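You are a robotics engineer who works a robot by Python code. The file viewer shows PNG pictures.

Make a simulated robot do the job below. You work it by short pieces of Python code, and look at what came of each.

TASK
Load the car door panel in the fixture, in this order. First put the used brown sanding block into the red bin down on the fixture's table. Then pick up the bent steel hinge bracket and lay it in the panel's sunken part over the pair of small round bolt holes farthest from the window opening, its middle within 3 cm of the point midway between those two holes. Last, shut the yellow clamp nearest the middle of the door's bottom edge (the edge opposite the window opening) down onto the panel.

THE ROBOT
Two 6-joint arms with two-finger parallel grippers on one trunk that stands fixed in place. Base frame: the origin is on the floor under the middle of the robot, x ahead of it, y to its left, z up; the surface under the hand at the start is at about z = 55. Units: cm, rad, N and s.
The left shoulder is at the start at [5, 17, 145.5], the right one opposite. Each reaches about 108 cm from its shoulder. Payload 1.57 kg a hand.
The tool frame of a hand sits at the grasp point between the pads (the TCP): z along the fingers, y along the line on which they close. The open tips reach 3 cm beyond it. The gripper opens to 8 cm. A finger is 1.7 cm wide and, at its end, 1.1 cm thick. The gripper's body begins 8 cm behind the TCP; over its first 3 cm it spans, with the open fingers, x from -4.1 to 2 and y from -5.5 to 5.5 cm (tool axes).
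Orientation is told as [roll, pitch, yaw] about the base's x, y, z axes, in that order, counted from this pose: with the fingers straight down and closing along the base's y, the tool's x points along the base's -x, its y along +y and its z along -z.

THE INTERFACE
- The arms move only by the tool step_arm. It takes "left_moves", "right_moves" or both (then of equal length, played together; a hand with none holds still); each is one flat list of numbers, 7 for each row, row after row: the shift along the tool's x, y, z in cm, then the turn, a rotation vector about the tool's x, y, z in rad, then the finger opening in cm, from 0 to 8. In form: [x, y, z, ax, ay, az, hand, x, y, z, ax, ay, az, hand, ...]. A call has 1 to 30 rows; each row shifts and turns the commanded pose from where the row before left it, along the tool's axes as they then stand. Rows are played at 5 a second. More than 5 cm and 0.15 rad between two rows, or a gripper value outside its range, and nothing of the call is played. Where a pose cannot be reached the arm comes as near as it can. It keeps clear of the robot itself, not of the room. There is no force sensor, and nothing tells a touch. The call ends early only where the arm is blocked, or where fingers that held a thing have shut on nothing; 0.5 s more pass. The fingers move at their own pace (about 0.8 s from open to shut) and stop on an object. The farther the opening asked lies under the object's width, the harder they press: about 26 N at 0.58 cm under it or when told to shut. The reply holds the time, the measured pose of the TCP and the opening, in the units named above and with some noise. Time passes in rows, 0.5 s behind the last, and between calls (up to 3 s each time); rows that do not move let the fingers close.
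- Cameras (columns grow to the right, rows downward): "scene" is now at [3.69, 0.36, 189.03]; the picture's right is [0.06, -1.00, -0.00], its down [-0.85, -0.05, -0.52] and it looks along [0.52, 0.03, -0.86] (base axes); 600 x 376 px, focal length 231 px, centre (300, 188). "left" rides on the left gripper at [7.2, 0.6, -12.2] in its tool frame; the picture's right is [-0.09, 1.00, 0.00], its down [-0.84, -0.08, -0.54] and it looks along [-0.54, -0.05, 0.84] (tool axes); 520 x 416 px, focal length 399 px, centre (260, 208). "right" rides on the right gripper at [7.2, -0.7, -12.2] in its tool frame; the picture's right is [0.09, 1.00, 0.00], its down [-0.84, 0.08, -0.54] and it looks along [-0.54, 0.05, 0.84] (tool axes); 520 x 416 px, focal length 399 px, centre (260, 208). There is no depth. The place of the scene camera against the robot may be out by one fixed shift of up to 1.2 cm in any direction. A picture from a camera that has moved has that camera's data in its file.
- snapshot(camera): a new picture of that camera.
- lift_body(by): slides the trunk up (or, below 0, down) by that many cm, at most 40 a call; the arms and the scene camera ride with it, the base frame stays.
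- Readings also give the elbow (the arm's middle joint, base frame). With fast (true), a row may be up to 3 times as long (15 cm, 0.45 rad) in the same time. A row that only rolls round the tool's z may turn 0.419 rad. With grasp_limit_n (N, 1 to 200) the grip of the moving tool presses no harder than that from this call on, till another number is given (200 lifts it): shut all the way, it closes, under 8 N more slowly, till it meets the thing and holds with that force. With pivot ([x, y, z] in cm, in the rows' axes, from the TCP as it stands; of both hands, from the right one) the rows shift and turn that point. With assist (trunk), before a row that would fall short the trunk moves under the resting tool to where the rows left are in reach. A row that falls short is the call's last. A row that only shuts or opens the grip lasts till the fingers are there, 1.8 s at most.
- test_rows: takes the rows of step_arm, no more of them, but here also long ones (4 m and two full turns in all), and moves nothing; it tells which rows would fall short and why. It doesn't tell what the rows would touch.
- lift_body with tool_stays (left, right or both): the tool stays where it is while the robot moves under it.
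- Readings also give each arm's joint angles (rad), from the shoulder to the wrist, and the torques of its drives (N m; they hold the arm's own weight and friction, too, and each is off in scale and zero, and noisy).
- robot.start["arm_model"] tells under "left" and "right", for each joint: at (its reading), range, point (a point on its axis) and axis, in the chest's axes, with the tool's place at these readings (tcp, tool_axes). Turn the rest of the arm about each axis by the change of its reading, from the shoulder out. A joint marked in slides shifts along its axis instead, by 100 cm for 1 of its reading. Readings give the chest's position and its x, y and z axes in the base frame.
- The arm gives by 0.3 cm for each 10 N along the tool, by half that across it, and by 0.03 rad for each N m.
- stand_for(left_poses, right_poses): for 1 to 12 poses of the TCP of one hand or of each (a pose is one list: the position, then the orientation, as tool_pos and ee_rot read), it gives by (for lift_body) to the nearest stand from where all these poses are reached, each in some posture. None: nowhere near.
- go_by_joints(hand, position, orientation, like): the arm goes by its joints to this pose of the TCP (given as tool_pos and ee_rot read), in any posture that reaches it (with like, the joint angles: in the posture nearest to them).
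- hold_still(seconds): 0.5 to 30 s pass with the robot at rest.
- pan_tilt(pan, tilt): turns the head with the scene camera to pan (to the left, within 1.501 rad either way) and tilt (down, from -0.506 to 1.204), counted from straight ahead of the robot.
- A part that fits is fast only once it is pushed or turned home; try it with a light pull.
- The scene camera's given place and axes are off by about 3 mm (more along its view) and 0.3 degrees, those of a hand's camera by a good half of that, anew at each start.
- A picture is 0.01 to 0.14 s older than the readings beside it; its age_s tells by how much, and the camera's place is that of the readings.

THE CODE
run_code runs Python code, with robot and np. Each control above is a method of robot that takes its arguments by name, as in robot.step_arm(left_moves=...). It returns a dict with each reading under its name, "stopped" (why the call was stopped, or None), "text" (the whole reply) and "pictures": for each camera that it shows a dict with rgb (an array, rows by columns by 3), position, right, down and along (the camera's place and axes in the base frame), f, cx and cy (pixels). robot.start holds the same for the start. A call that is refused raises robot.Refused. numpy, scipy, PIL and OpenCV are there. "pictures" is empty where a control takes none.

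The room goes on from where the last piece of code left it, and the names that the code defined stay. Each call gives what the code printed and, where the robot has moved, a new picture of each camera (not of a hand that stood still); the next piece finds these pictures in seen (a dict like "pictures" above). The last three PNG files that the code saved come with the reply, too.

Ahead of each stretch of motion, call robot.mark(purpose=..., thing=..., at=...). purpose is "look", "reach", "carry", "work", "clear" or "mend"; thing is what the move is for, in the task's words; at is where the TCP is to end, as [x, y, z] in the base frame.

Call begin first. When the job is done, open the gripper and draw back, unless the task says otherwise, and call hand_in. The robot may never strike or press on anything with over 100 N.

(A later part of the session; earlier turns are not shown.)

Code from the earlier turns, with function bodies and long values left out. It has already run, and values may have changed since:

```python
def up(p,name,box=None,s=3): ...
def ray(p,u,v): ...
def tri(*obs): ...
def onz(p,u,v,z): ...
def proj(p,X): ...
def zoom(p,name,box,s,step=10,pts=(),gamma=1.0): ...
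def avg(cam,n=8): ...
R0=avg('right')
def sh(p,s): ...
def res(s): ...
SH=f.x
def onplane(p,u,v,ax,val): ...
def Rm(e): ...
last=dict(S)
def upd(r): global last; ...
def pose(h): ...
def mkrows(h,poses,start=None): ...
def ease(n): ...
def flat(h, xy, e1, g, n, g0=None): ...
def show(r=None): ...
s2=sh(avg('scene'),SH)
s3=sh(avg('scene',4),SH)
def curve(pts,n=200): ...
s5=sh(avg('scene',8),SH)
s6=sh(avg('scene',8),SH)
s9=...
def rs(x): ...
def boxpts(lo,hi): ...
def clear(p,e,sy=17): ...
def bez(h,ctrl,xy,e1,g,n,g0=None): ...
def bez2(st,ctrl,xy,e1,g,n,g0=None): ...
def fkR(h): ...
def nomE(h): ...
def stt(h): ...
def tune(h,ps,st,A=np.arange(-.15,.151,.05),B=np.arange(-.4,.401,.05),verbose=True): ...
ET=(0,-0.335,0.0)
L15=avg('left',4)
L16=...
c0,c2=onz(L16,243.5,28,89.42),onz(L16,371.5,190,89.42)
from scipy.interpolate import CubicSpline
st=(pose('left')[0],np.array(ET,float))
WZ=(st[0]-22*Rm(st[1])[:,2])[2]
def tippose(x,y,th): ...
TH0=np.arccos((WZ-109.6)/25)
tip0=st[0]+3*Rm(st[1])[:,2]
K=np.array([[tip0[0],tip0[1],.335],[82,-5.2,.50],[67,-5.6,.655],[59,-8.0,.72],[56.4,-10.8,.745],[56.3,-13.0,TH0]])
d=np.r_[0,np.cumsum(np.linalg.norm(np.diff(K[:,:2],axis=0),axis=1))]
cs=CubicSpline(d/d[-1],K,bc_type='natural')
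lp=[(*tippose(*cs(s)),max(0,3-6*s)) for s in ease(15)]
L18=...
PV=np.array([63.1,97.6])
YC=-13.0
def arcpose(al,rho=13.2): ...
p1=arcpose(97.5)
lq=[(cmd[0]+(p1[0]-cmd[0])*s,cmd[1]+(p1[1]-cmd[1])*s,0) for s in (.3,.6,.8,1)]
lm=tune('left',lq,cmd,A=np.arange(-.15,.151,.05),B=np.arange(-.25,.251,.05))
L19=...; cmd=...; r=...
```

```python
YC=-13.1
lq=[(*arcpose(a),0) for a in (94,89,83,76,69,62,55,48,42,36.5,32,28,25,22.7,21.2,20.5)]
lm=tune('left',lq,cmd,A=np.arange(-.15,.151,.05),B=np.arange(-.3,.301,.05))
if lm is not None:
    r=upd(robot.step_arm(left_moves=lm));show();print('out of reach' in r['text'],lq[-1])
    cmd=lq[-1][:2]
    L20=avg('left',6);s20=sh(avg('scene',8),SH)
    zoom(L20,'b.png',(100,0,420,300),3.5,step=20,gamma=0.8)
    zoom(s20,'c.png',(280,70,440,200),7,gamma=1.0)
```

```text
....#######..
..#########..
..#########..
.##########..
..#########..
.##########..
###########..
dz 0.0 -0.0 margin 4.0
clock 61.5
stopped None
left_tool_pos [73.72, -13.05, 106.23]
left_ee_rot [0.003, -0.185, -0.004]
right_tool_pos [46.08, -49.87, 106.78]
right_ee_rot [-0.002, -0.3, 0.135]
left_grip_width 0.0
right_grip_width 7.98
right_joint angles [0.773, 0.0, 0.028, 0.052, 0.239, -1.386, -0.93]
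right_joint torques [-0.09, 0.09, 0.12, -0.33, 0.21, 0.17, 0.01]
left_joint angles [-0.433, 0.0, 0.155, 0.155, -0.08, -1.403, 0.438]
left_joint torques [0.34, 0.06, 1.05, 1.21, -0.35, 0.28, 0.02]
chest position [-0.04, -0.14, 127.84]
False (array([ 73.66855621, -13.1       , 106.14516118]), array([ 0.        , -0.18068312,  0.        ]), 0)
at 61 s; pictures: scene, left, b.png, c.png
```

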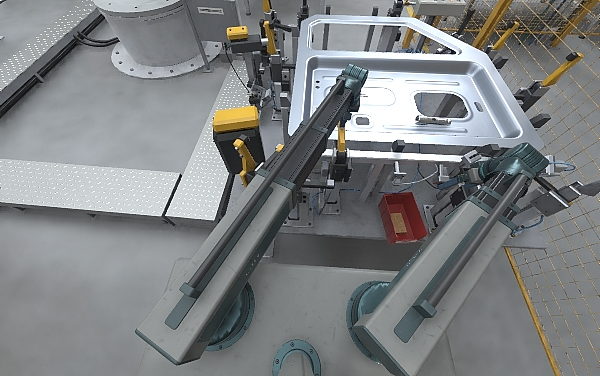

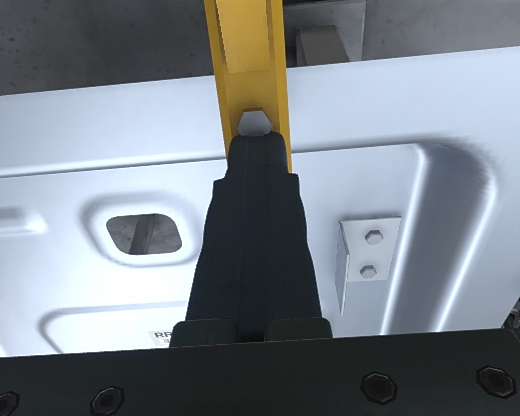

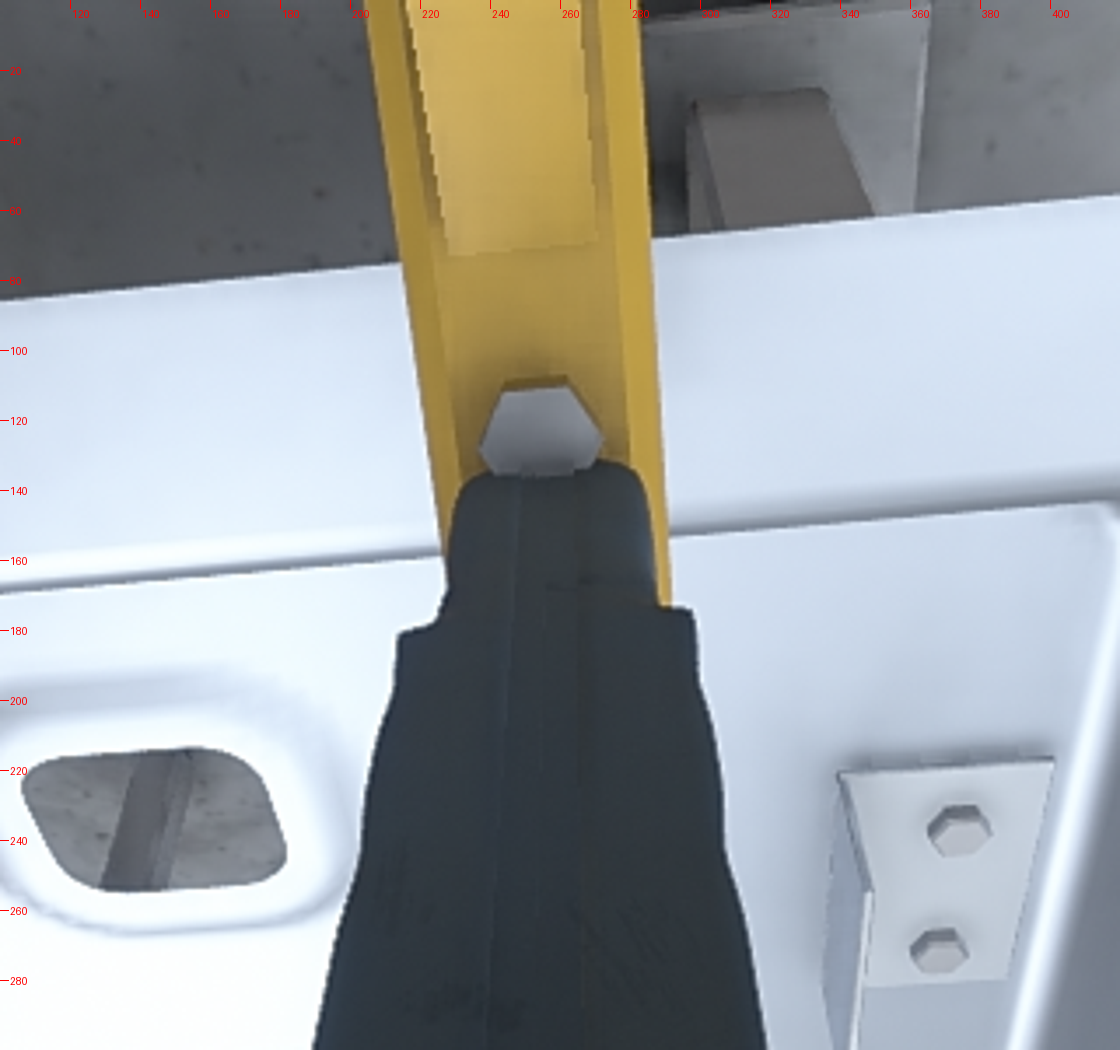

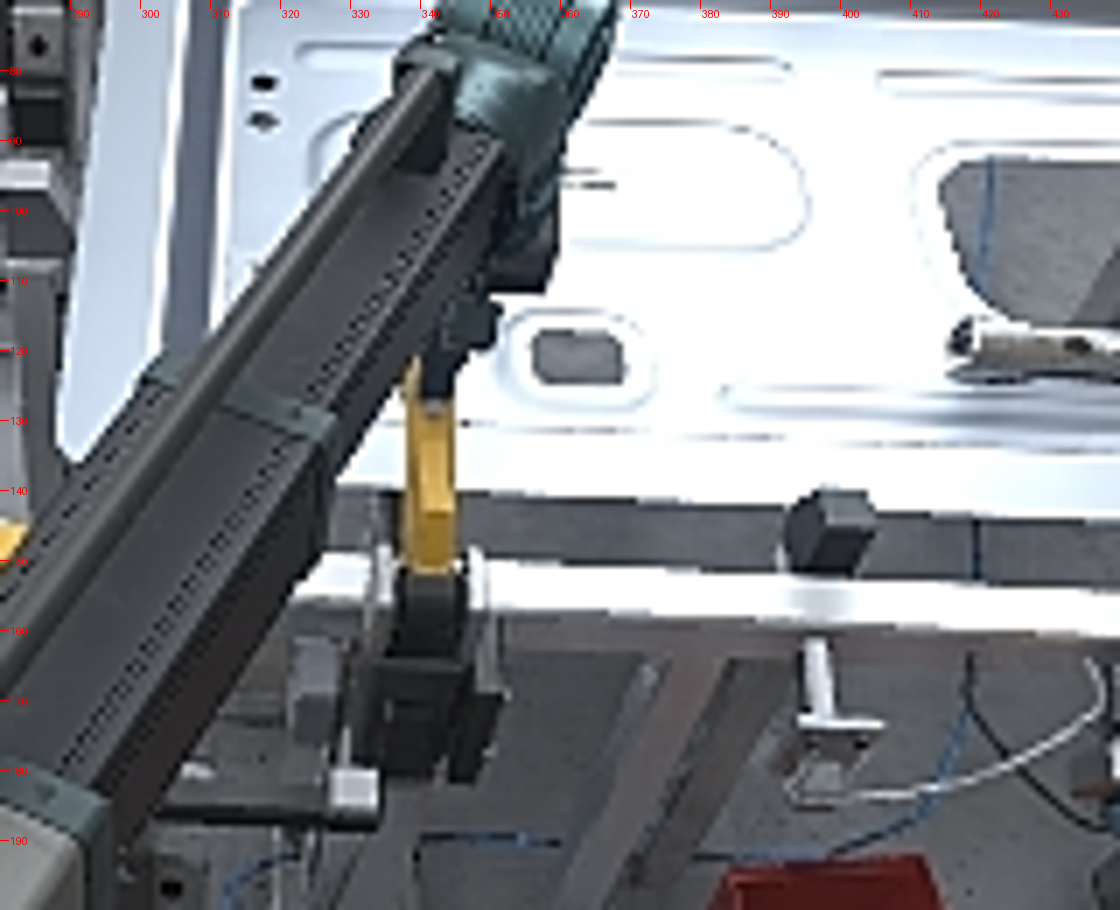

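```python
for z in (93,93.5,94,94.5,95): print(z,onz(L20,200,76,z)[0],onz(L18,200,84,z)[0],onz(L19,200,58,z)[0],onz(R0,300,177.5,z)[0],'inner',onz(L20,200,159,z)[0])
def st_():
    r=last;print(r['left_tool_pos'],r['left_ee_rot'],r['chest position'],r['left_joint angles'],r['left_joint torques'],r['stopped'])
st_()
r=upd(robot.lift_body(by=-3.7));st_()
L21=avg('left',6);s21=sh(avg('scene',8),SH)
zoom(L21,'b.png',(100,0,420,300),3.5,step=20,gamma=1.2)
zoom(s21,'c.png',(300,90,380,180),11,gamma=1.0)
```

```text
93 75.29 77.49 77.25 75.32 inner 81.6
93.5 75.07 76.68 76.52 75.06 inner 81.24
94 74.84 75.88 75.78 74.79 inner 80.88
94.5 74.62 75.07 75.05 74.53 inner 80.52
95 74.39 74.26 74.31 74.26 inner 80.17
[73.72, -13.05, 106.23] [0.003, -0.185, -0.004] [-0.04, -0.14, 127.84] [-0.433, 0.0, 0.155, 0.155, -0.08, -1.403, 0.438] [0.34, 0.06, 1.05, 1.21, -0.35, 0.28, 0.02] None
[73.82, -12.4, 102.87] [0.009, -0.205, 0.0] [-0.12, -0.06, 124.51] [-0.431, 0.0, 0.155, 0.155, -0.094, -1.393, 0.44] [-8.47, 0.06, 6.5, 7.12, 3.8, 0.38, 0.06] the arm was blocked; the commanded pose is now the measured one
at 63 s; pictures: scene, right, left, b.png, c.png
```

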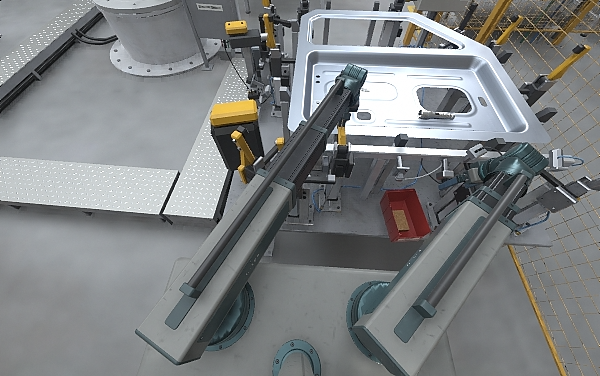

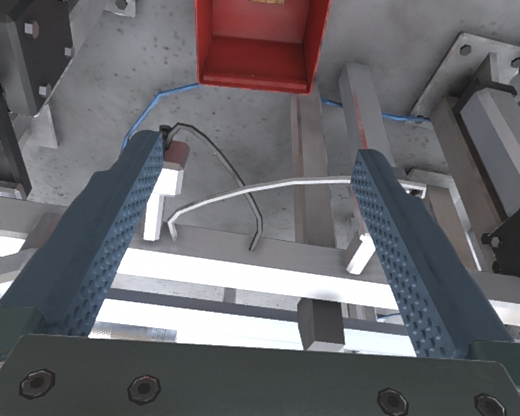

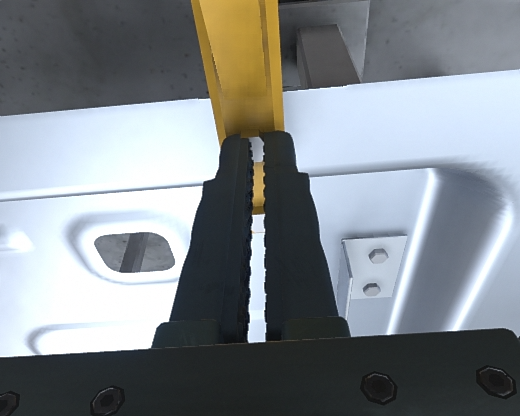

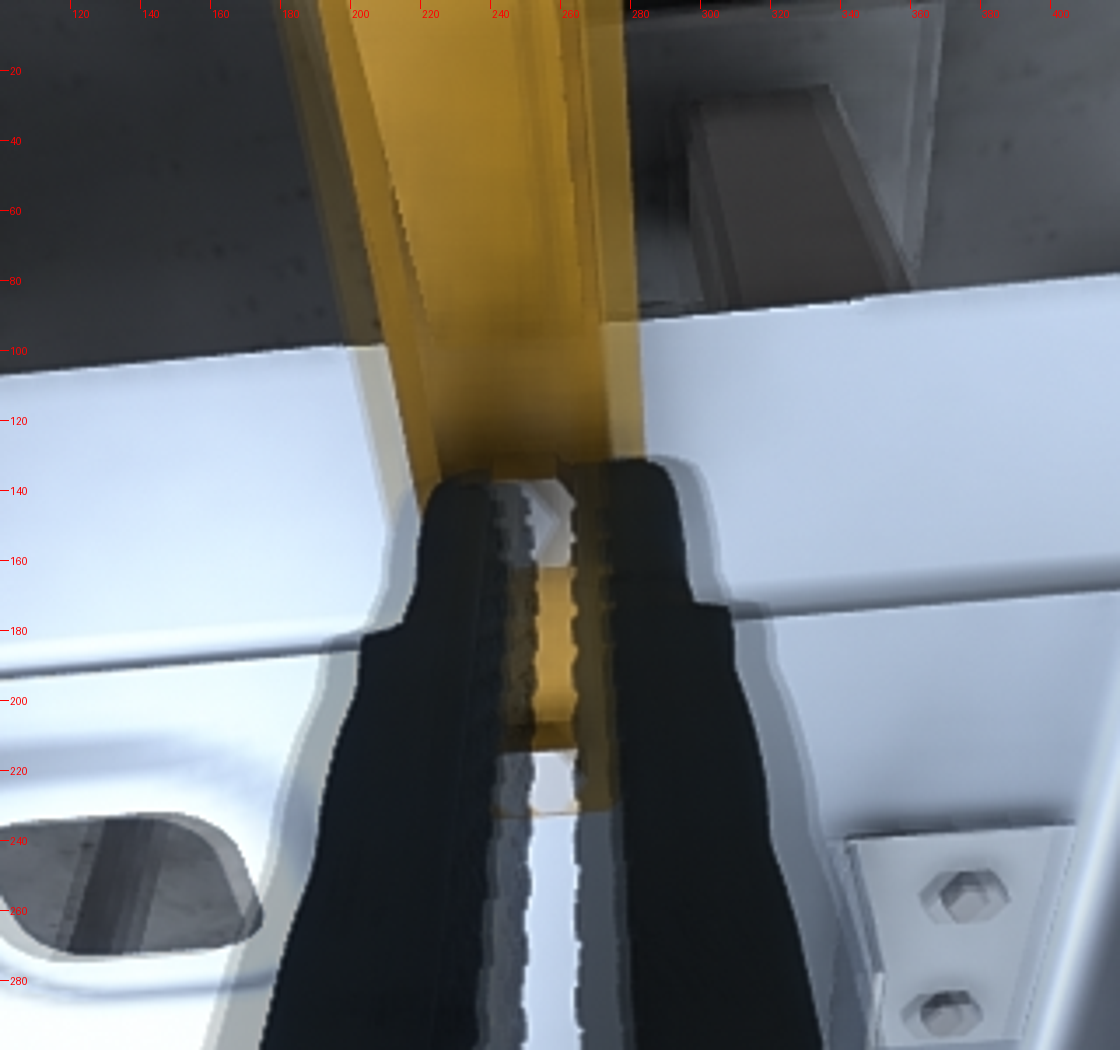

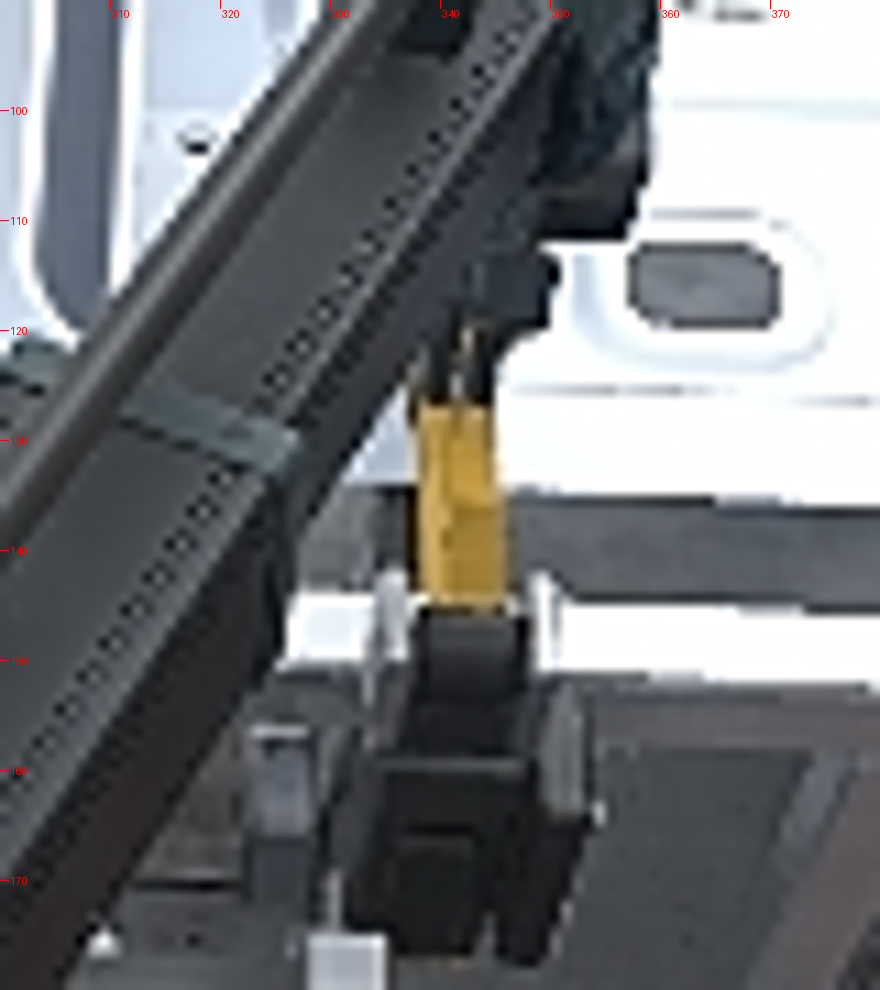

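```python
print(r['text'])
robot.mark(purpose='clear',thing='yellow clamp',at=[73.8,-12.6,118])
r=upd(robot.lift_body(by=7));st_();print(r['left_grip_width'])
L22=avg('left',6);s22=sh(avg('scene',8),SH);R22=avg('right',6)
zoom(L22,'b.png',(100,0,420,300),3.5,step=20,gamma=1.2)
zoom(s22,'c.png',(300,100,380,190),11,gamma=1.0)
```

```text
clock: 62.7
left_tool_pos: [73.82, -12.4, 102.87]
left_ee_rot: [0.009, -0.205, 0.0]
left_grip_width: 0.82
left_joint angles: [-0.431, 0.0, 0.155, 0.155, -0.094, -1.393, 0.44]
left_joint torques: [-8.47, 0.06, 6.5, 7.12, 3.8, 0.38, 0.06]
left_elbow: [60.48, -8.46, 124.79]
right_tool_pos: [45.76, -49.8, 103.58]
right_ee_rot: [-0.001, -0.303, 0.136]
right_grip_width: 7.98
right_joint angles: [0.773, 0.0, 0.028, 0.052, 0.241, -1.386, -0.932]
right_joint torques: [-0.77, 0.09, -0.44, -0.73, 0.28, 0.23, 0.04]
right_elbow: [32.55, -43.57, 124.29]
trunk travel left (down, up): [-75.0, 22.0]
chest position: [-0.12, -0.06, 124.51]
chest axes: [[1.0, 0.0004, 0.0018], [-0.0004, 1.0, 0.0001], [-0.0018, -0.0001, 1.0]]
head pan, tilt: [0.063, 1.026]
stopped: the arm was blocked; the commanded pose is now the measured one
[74.13, -12.75, 109.85] [0.0, -0.202, 0.0] [0.18, -0.1, 131.37] [-0.431, 0.0, 0.155, 0.155, -0.086, -1.386, 0.438] [0.15, 0.05, -0.47, -0.41, -0.1, 0.18, 0.01] None
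0.73
at 65 s; pictures: scene, right, left, b.png, c.png
```

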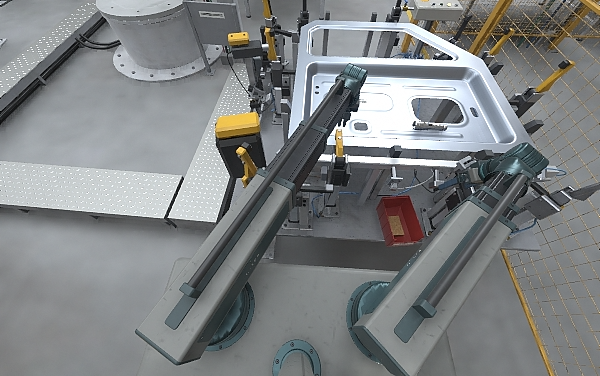

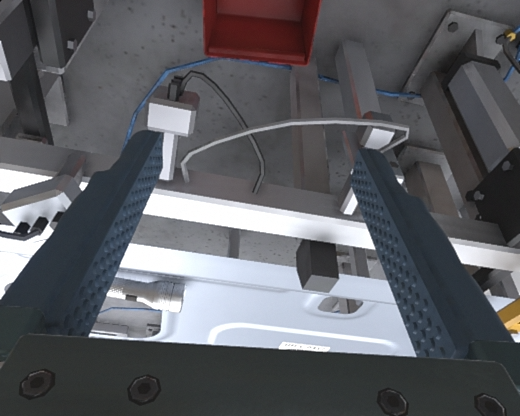

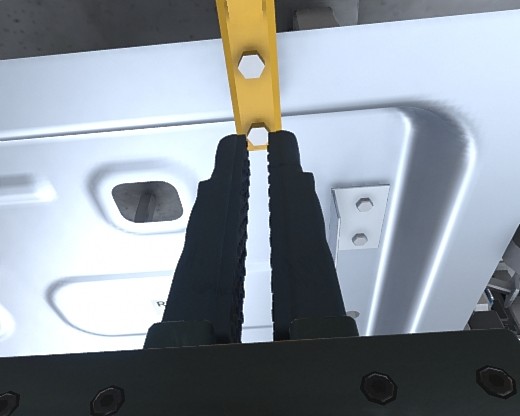

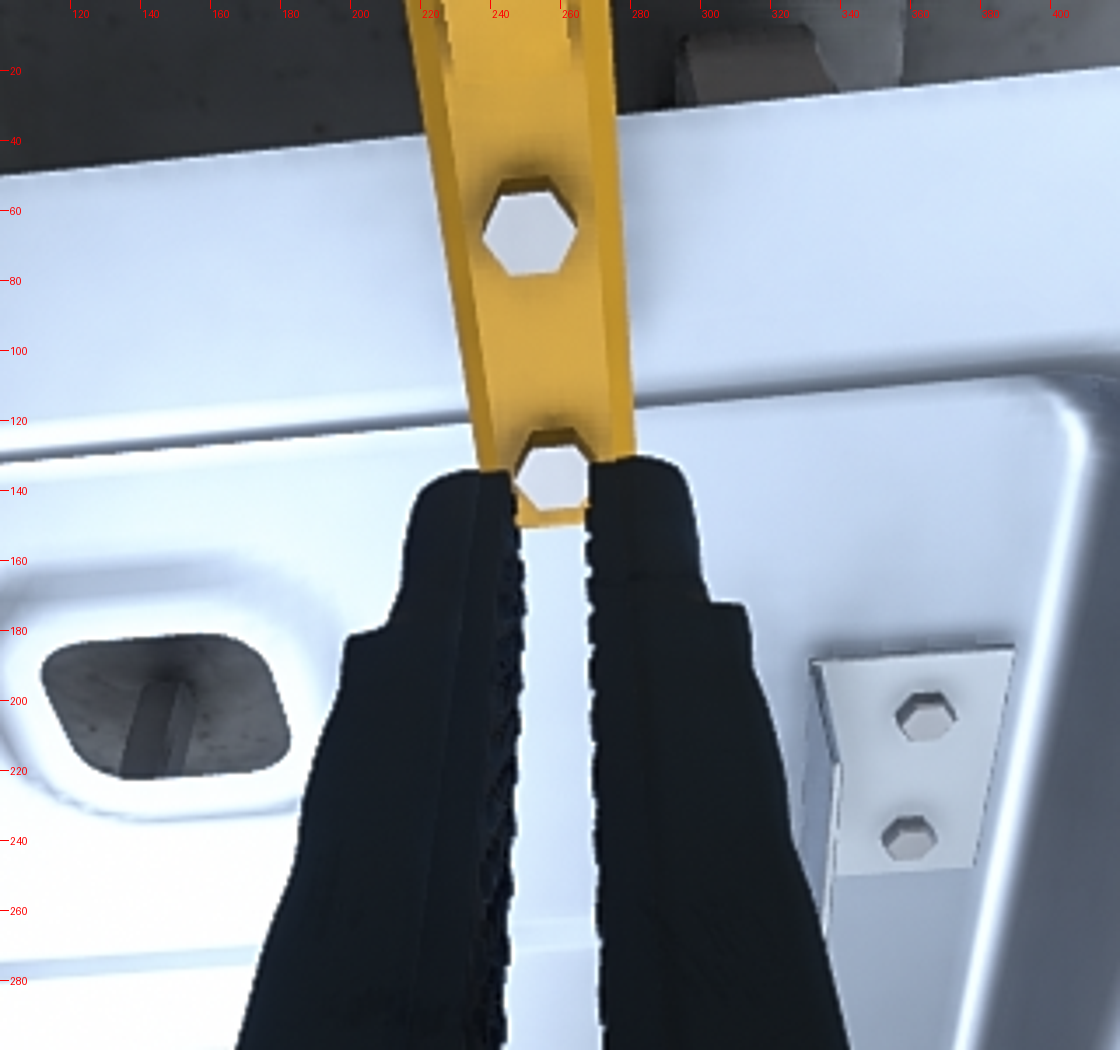

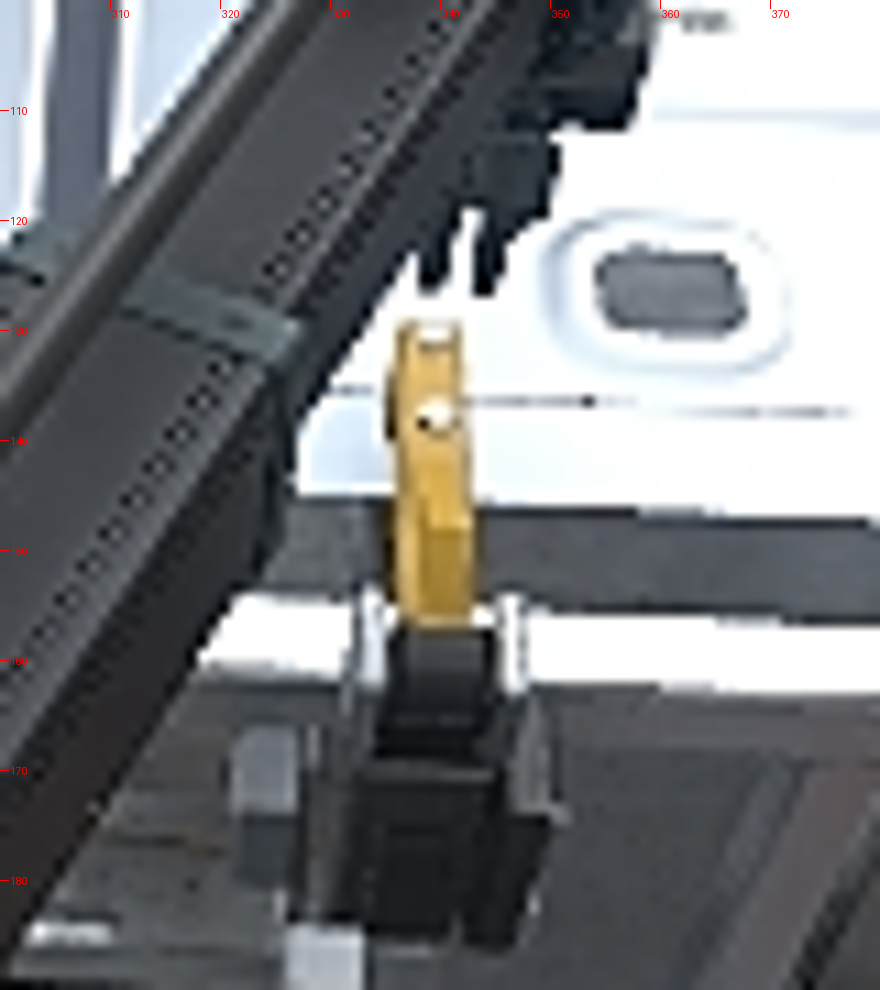

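```python
im=np.asarray(L22['rgb'],float);Y=im[...,0]-im[...,2]
pts=[]
for v in (2,15,28,50,70,90,105,125):
    row=Y[v,190:310];m=np.where(row>45)[0];a,b=m[0],m[-1]
    ua=190+a+.5-(row[a]-45)/(row[a]-row[a-1]);ub=190+b+.5+(row[b]-45)/(row[b]-row[b+1])
    o,d1=ray(L22,ua,v+.5);_,d2=ray(L22,ub,v+.5)
    k=(d2/-d2[2]-d1/-d1[2])[1];h=2.6/k;X=o+h*(d1/-d1[2]+d2/-d2[2])/2;pts.append(X);print(v,round(ub-ua,1),np.round(X,2))
pts=np.array(pts);print('slope deg',np.degrees(np.arctan(np.polyfit(pts[:,0],pts[:,2],1)[0])))
print('bolts at z100.3',onz(L22,251.3,66.5,100.3),onz(s22,339.5,137.3,100.3),onz(L22,258,136,100.3),onz(s22,339.5,130,100.3))
print('pressed: bolt',onz(L21,252,149.5,100.3),'end',onz(L21,258,232.5,99.9),'now end',onz(L22,257,150,99.9),onz(s22,339,129,99.9))
print('near bolt tri',tri((L22,251.3,66.5),(s22,339.5,137.3)),tri((L22,251.3,66.5),(L21,252,149.5)))
print('bracket',onz(L22,332,189,89.42),onz(L22,389.5,185,89.42),onz(L22,378,247.5,89.42))
zoom(R22,'a.png',(440,250,520,350),11,gamma=1.0)
```

```text
2 59.3 [ 70.51 -12.89 101.35]
15 58.1 [ 71.05 -12.89 101.36]
28 56.9 [ 71.61 -12.89 101.39]
50 52.9 [ 72.92 -12.91 100.72]
70 50.9 [ 73.97 -12.92 100.68]
90 49.1 [ 75.1  -12.92 100.67]
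105 47.5 [ 76.04 -12.92 100.6 ]
125 45.8 [ 77.27 -12.92 100.68]
slope deg -7.291254472561592
bolts at z100.3 [ 73.93 -12.98 100.3 ] [ 73.95 -13.01 100.3 ] [ 78.23 -13.04 100.3 ] [ 78.3  -13.12 100.3 ]
pressed: bolt [ 73.99 -12.93 100.3 ] end [ 79.43 -13.19  99.9 ] now end [ 79.53 -13.21  99.9 ] [ 79.31 -12.98  99.9 ]
near bolt tri (array([ 73.9 , -12.99, 100.36]), [0.01, 0.01]) (array([ 73.84, -12.95, 100.49]), [0.03, 0.03])
bracket [92.85 -6.53 89.42] [92.93 -0.63 89.42] [102.94  -0.65  89.42]
at 65 s; pictures: a.png
```

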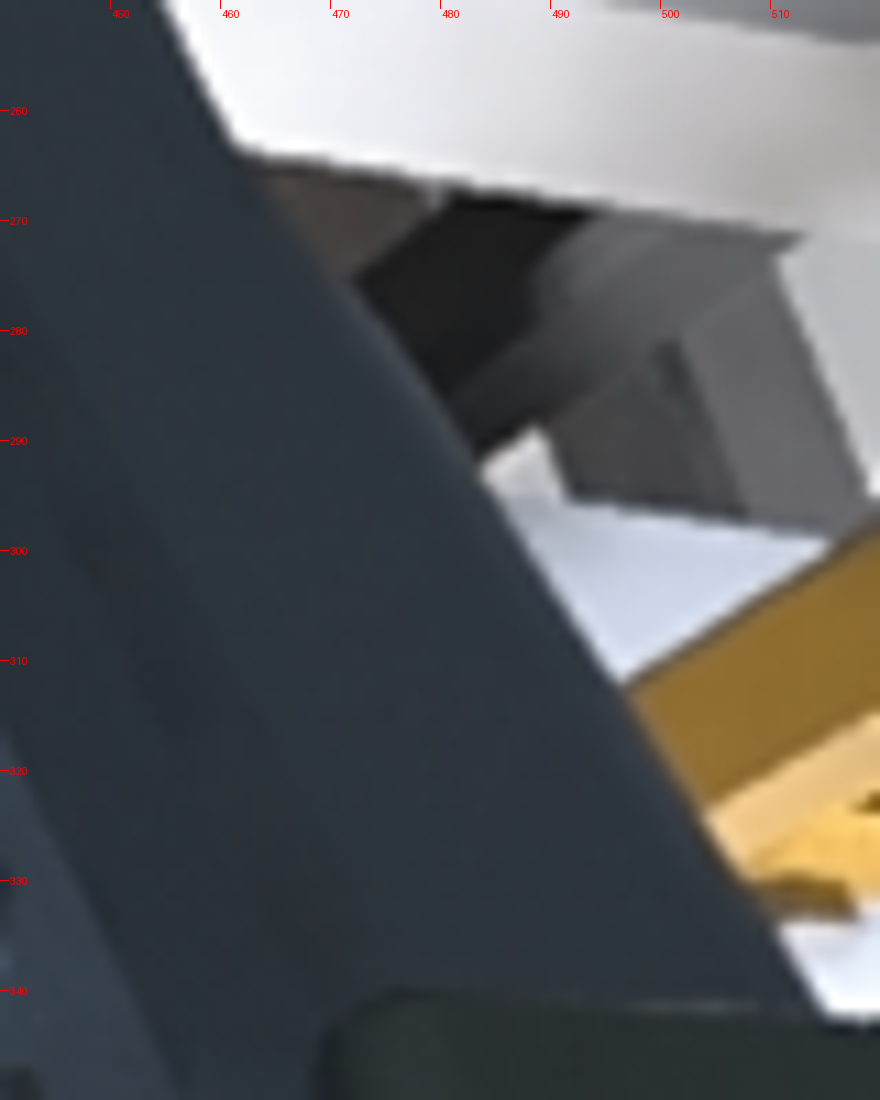

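```python
robot.mark(purpose='clear',thing='yellow clamp',at=[56,-4.5,119.8])
r=upd(robot.lift_body(by=10));st_()
st=stt('left');lp=bez2(st,(st[0][:2]+np.array([56,-4.5]))/2,(56,-4.5),st[1],8.0,7,0.8)
lp=[(p,e,min(8,0.8+1.5*(i+1))) for i,(p,e,g) in enumerate(lp)]
lm=tune('left',lp,st,A=np.arange(-.3,.301,.1),B=np.arange(-.5,.501,.1))
if lm is not None:
    r=upd(robot.step_arm(left_moves=lm));show();print('out of reach' in r['text'])
L23=avg('left',6);s23=sh(avg('scene',8),SH)
zoom(L23,'a.png',(0,0,520,416),2.5,step=40,gamma=1.1)
zoom(s23,'b.png',(215,0,600,280),4,step=20,gamma=1.0,pts=[(98.3,-2.8,89.1),(66.22,-54.53,67.21),(64.31,-39.94,67.38),(123.55,-2.9,89.1),(54.35,9.35,111.15),(49.94,21.43,117.54),(78.25,-13.05,100.3)])
```

```text
[74.0, -12.83, 119.71] [0.0, -0.204, 0.0] [0.2, -0.17, 141.28] [-0.431, 0.0, 0.155, 0.155, -0.086, -1.384, 0.44] [-0.36, 0.08, -0.43, -0.38, -0.13, 0.2, 0.02] None
...###.....
..####.....
..####.....
..####.....
.#####.....
..####.....
...........
dz 0.0 -0.1 margin 2.0
clock 68.3
stopped None
left_tool_pos [56.0, -4.55, 119.79]
left_ee_rot [0.003, -0.204, 0.0]
right_tool_pos [46.16, -49.77, 120.36]
right_ee_rot [0.0, -0.299, 0.135]
left_grip_width 8.01
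right_grip_width 7.98
right_joint angles [0.771, 0.0, 0.028, 0.052, 0.239, -1.386, -0.929]
right_joint torques [0.22, 0.09, 0.12, -0.02, 0.21, 0.17, 0.01]
left_joint angles [-0.433, 0.0, 0.056, 0.056, -0.089, -1.384, 0.442]
left_joint torques [0.0, 0.05, -0.28, -0.38, -0.09, 0.05, -0.01]
chest position [0.15, -0.13, 141.32]
False
at 68 s; pictures: scene, right, left, a.png, b.png
```

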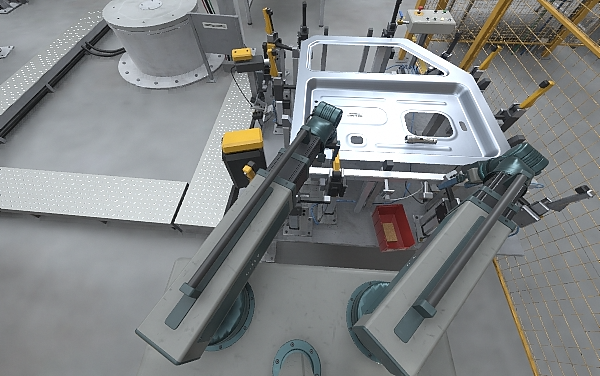

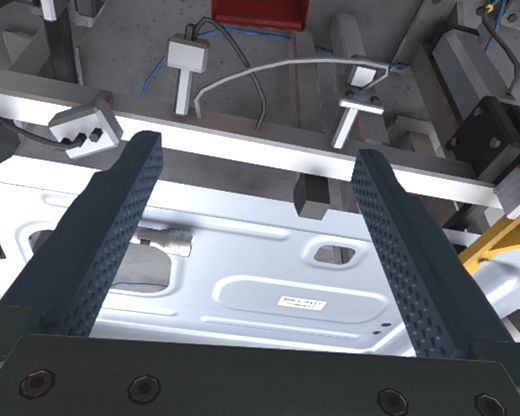

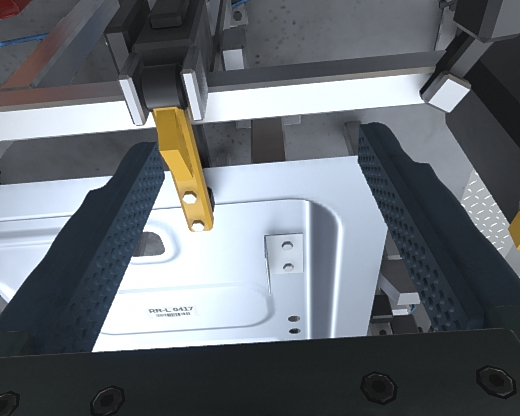

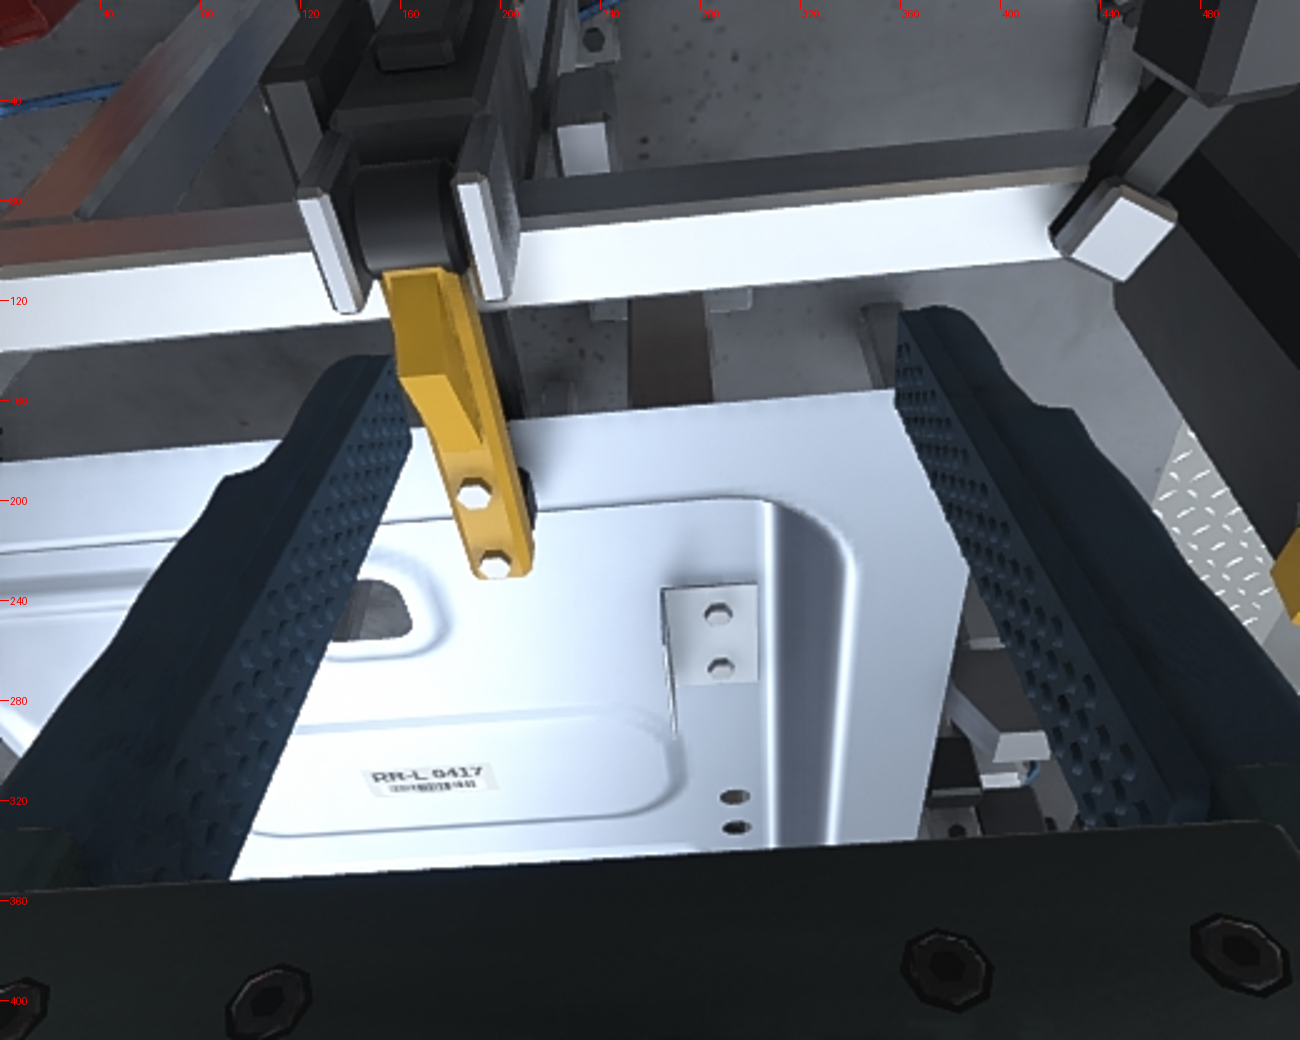

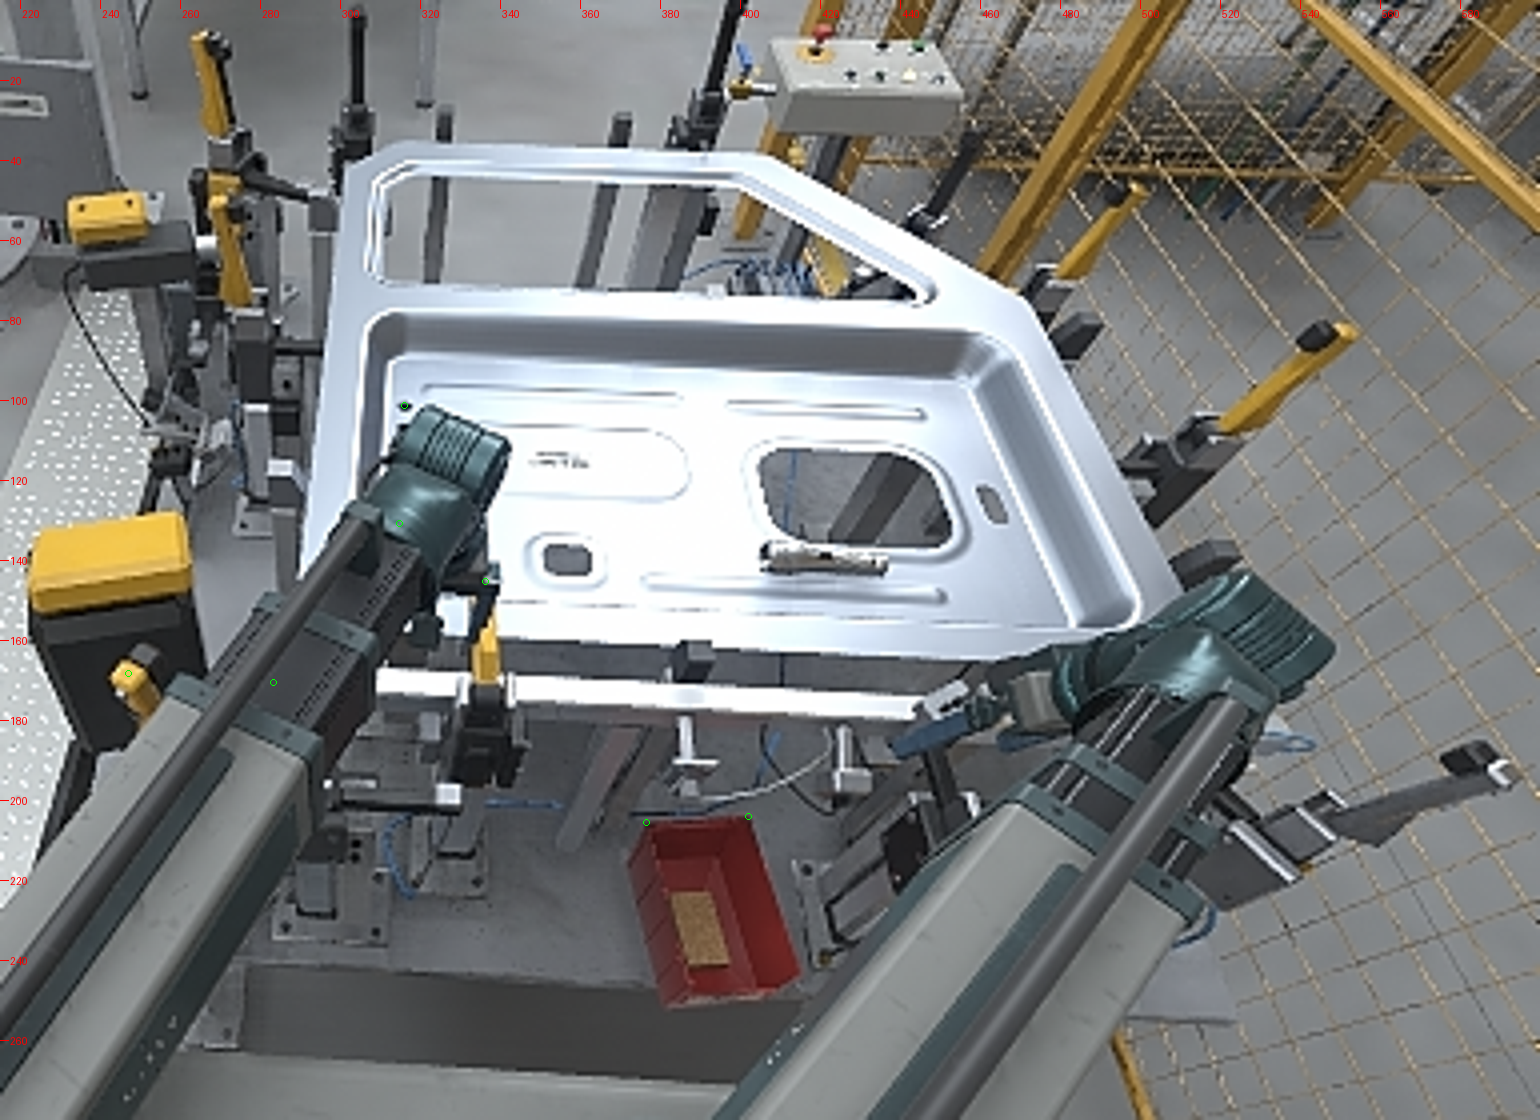

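```python
print('bolts',tri((L23,189.7,197.2),(L22,251.3,66.5)),tri((L23,198.2,226.8),(L22,258,136)))
print('pad foot',onplane(L23,210.5,187.5,1,-11.65))
a,b=onz(L23,264.5,235.5,89.42),onz(L23,303.5,272,89.42);m=(a+b)/2;print(m,np.linalg.norm(m[:2]-[98.3,-2.8]))
zoom(L23,'a.png',(160,160,260,250),10,gamma=0.9)
zoom(s22,'b.png',(380,0,480,50),8)
zoom(s23,'c.png',(380,0,480,50),8)
```

```text
bolts (array([ 74.  , -13.02, 100.11]), [0.03, 0.03]) (array([ 78.23, -13.01, 100.34]), [0.03, 0.03])
pad foot [ 76.68 -11.65  95.76]
[97.94  -3.595 89.42 ] 0.8727112924673315
at 68 s; pictures: a.png, b.png, c.png
```

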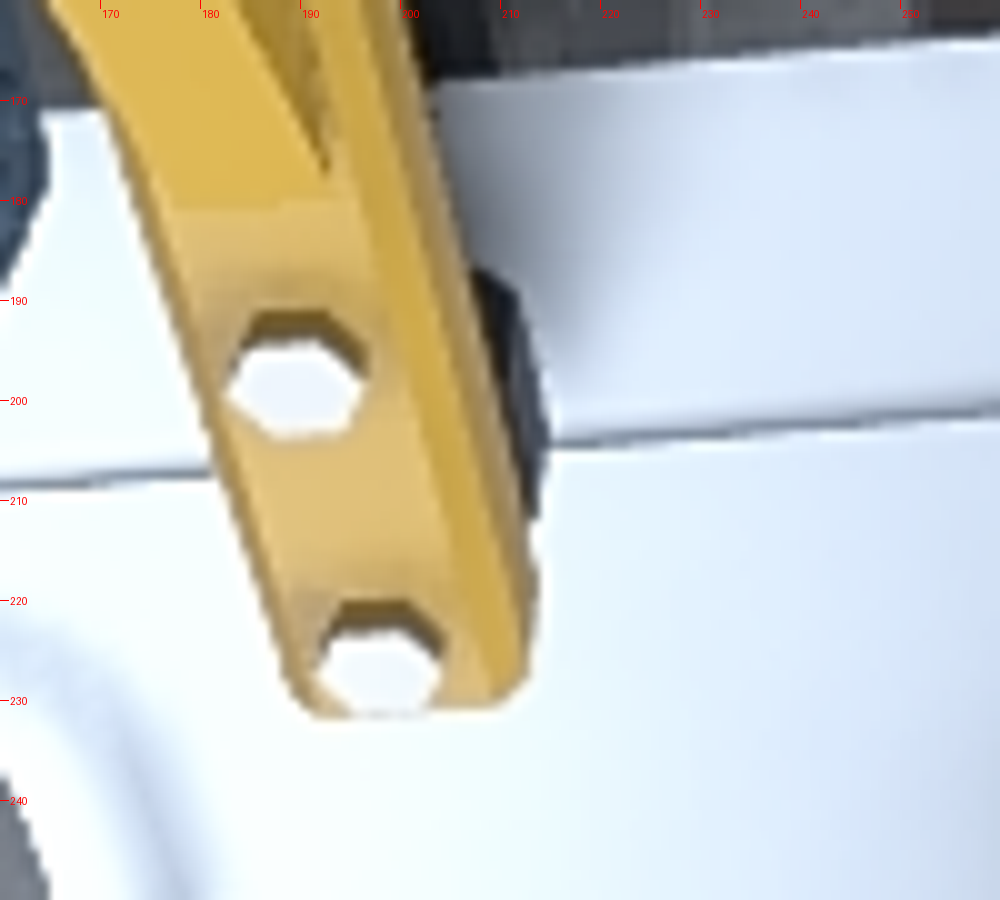

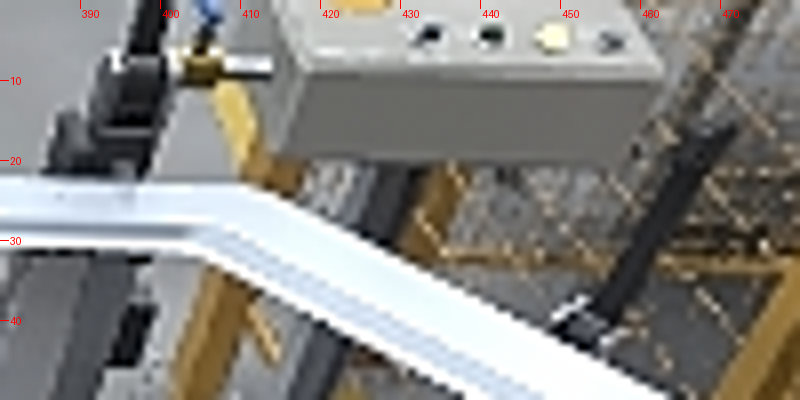

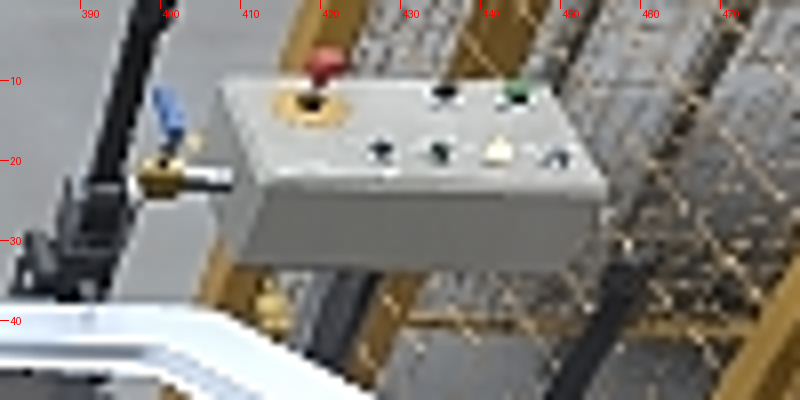

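Request:
hand_in()

```text
Handed in.
```

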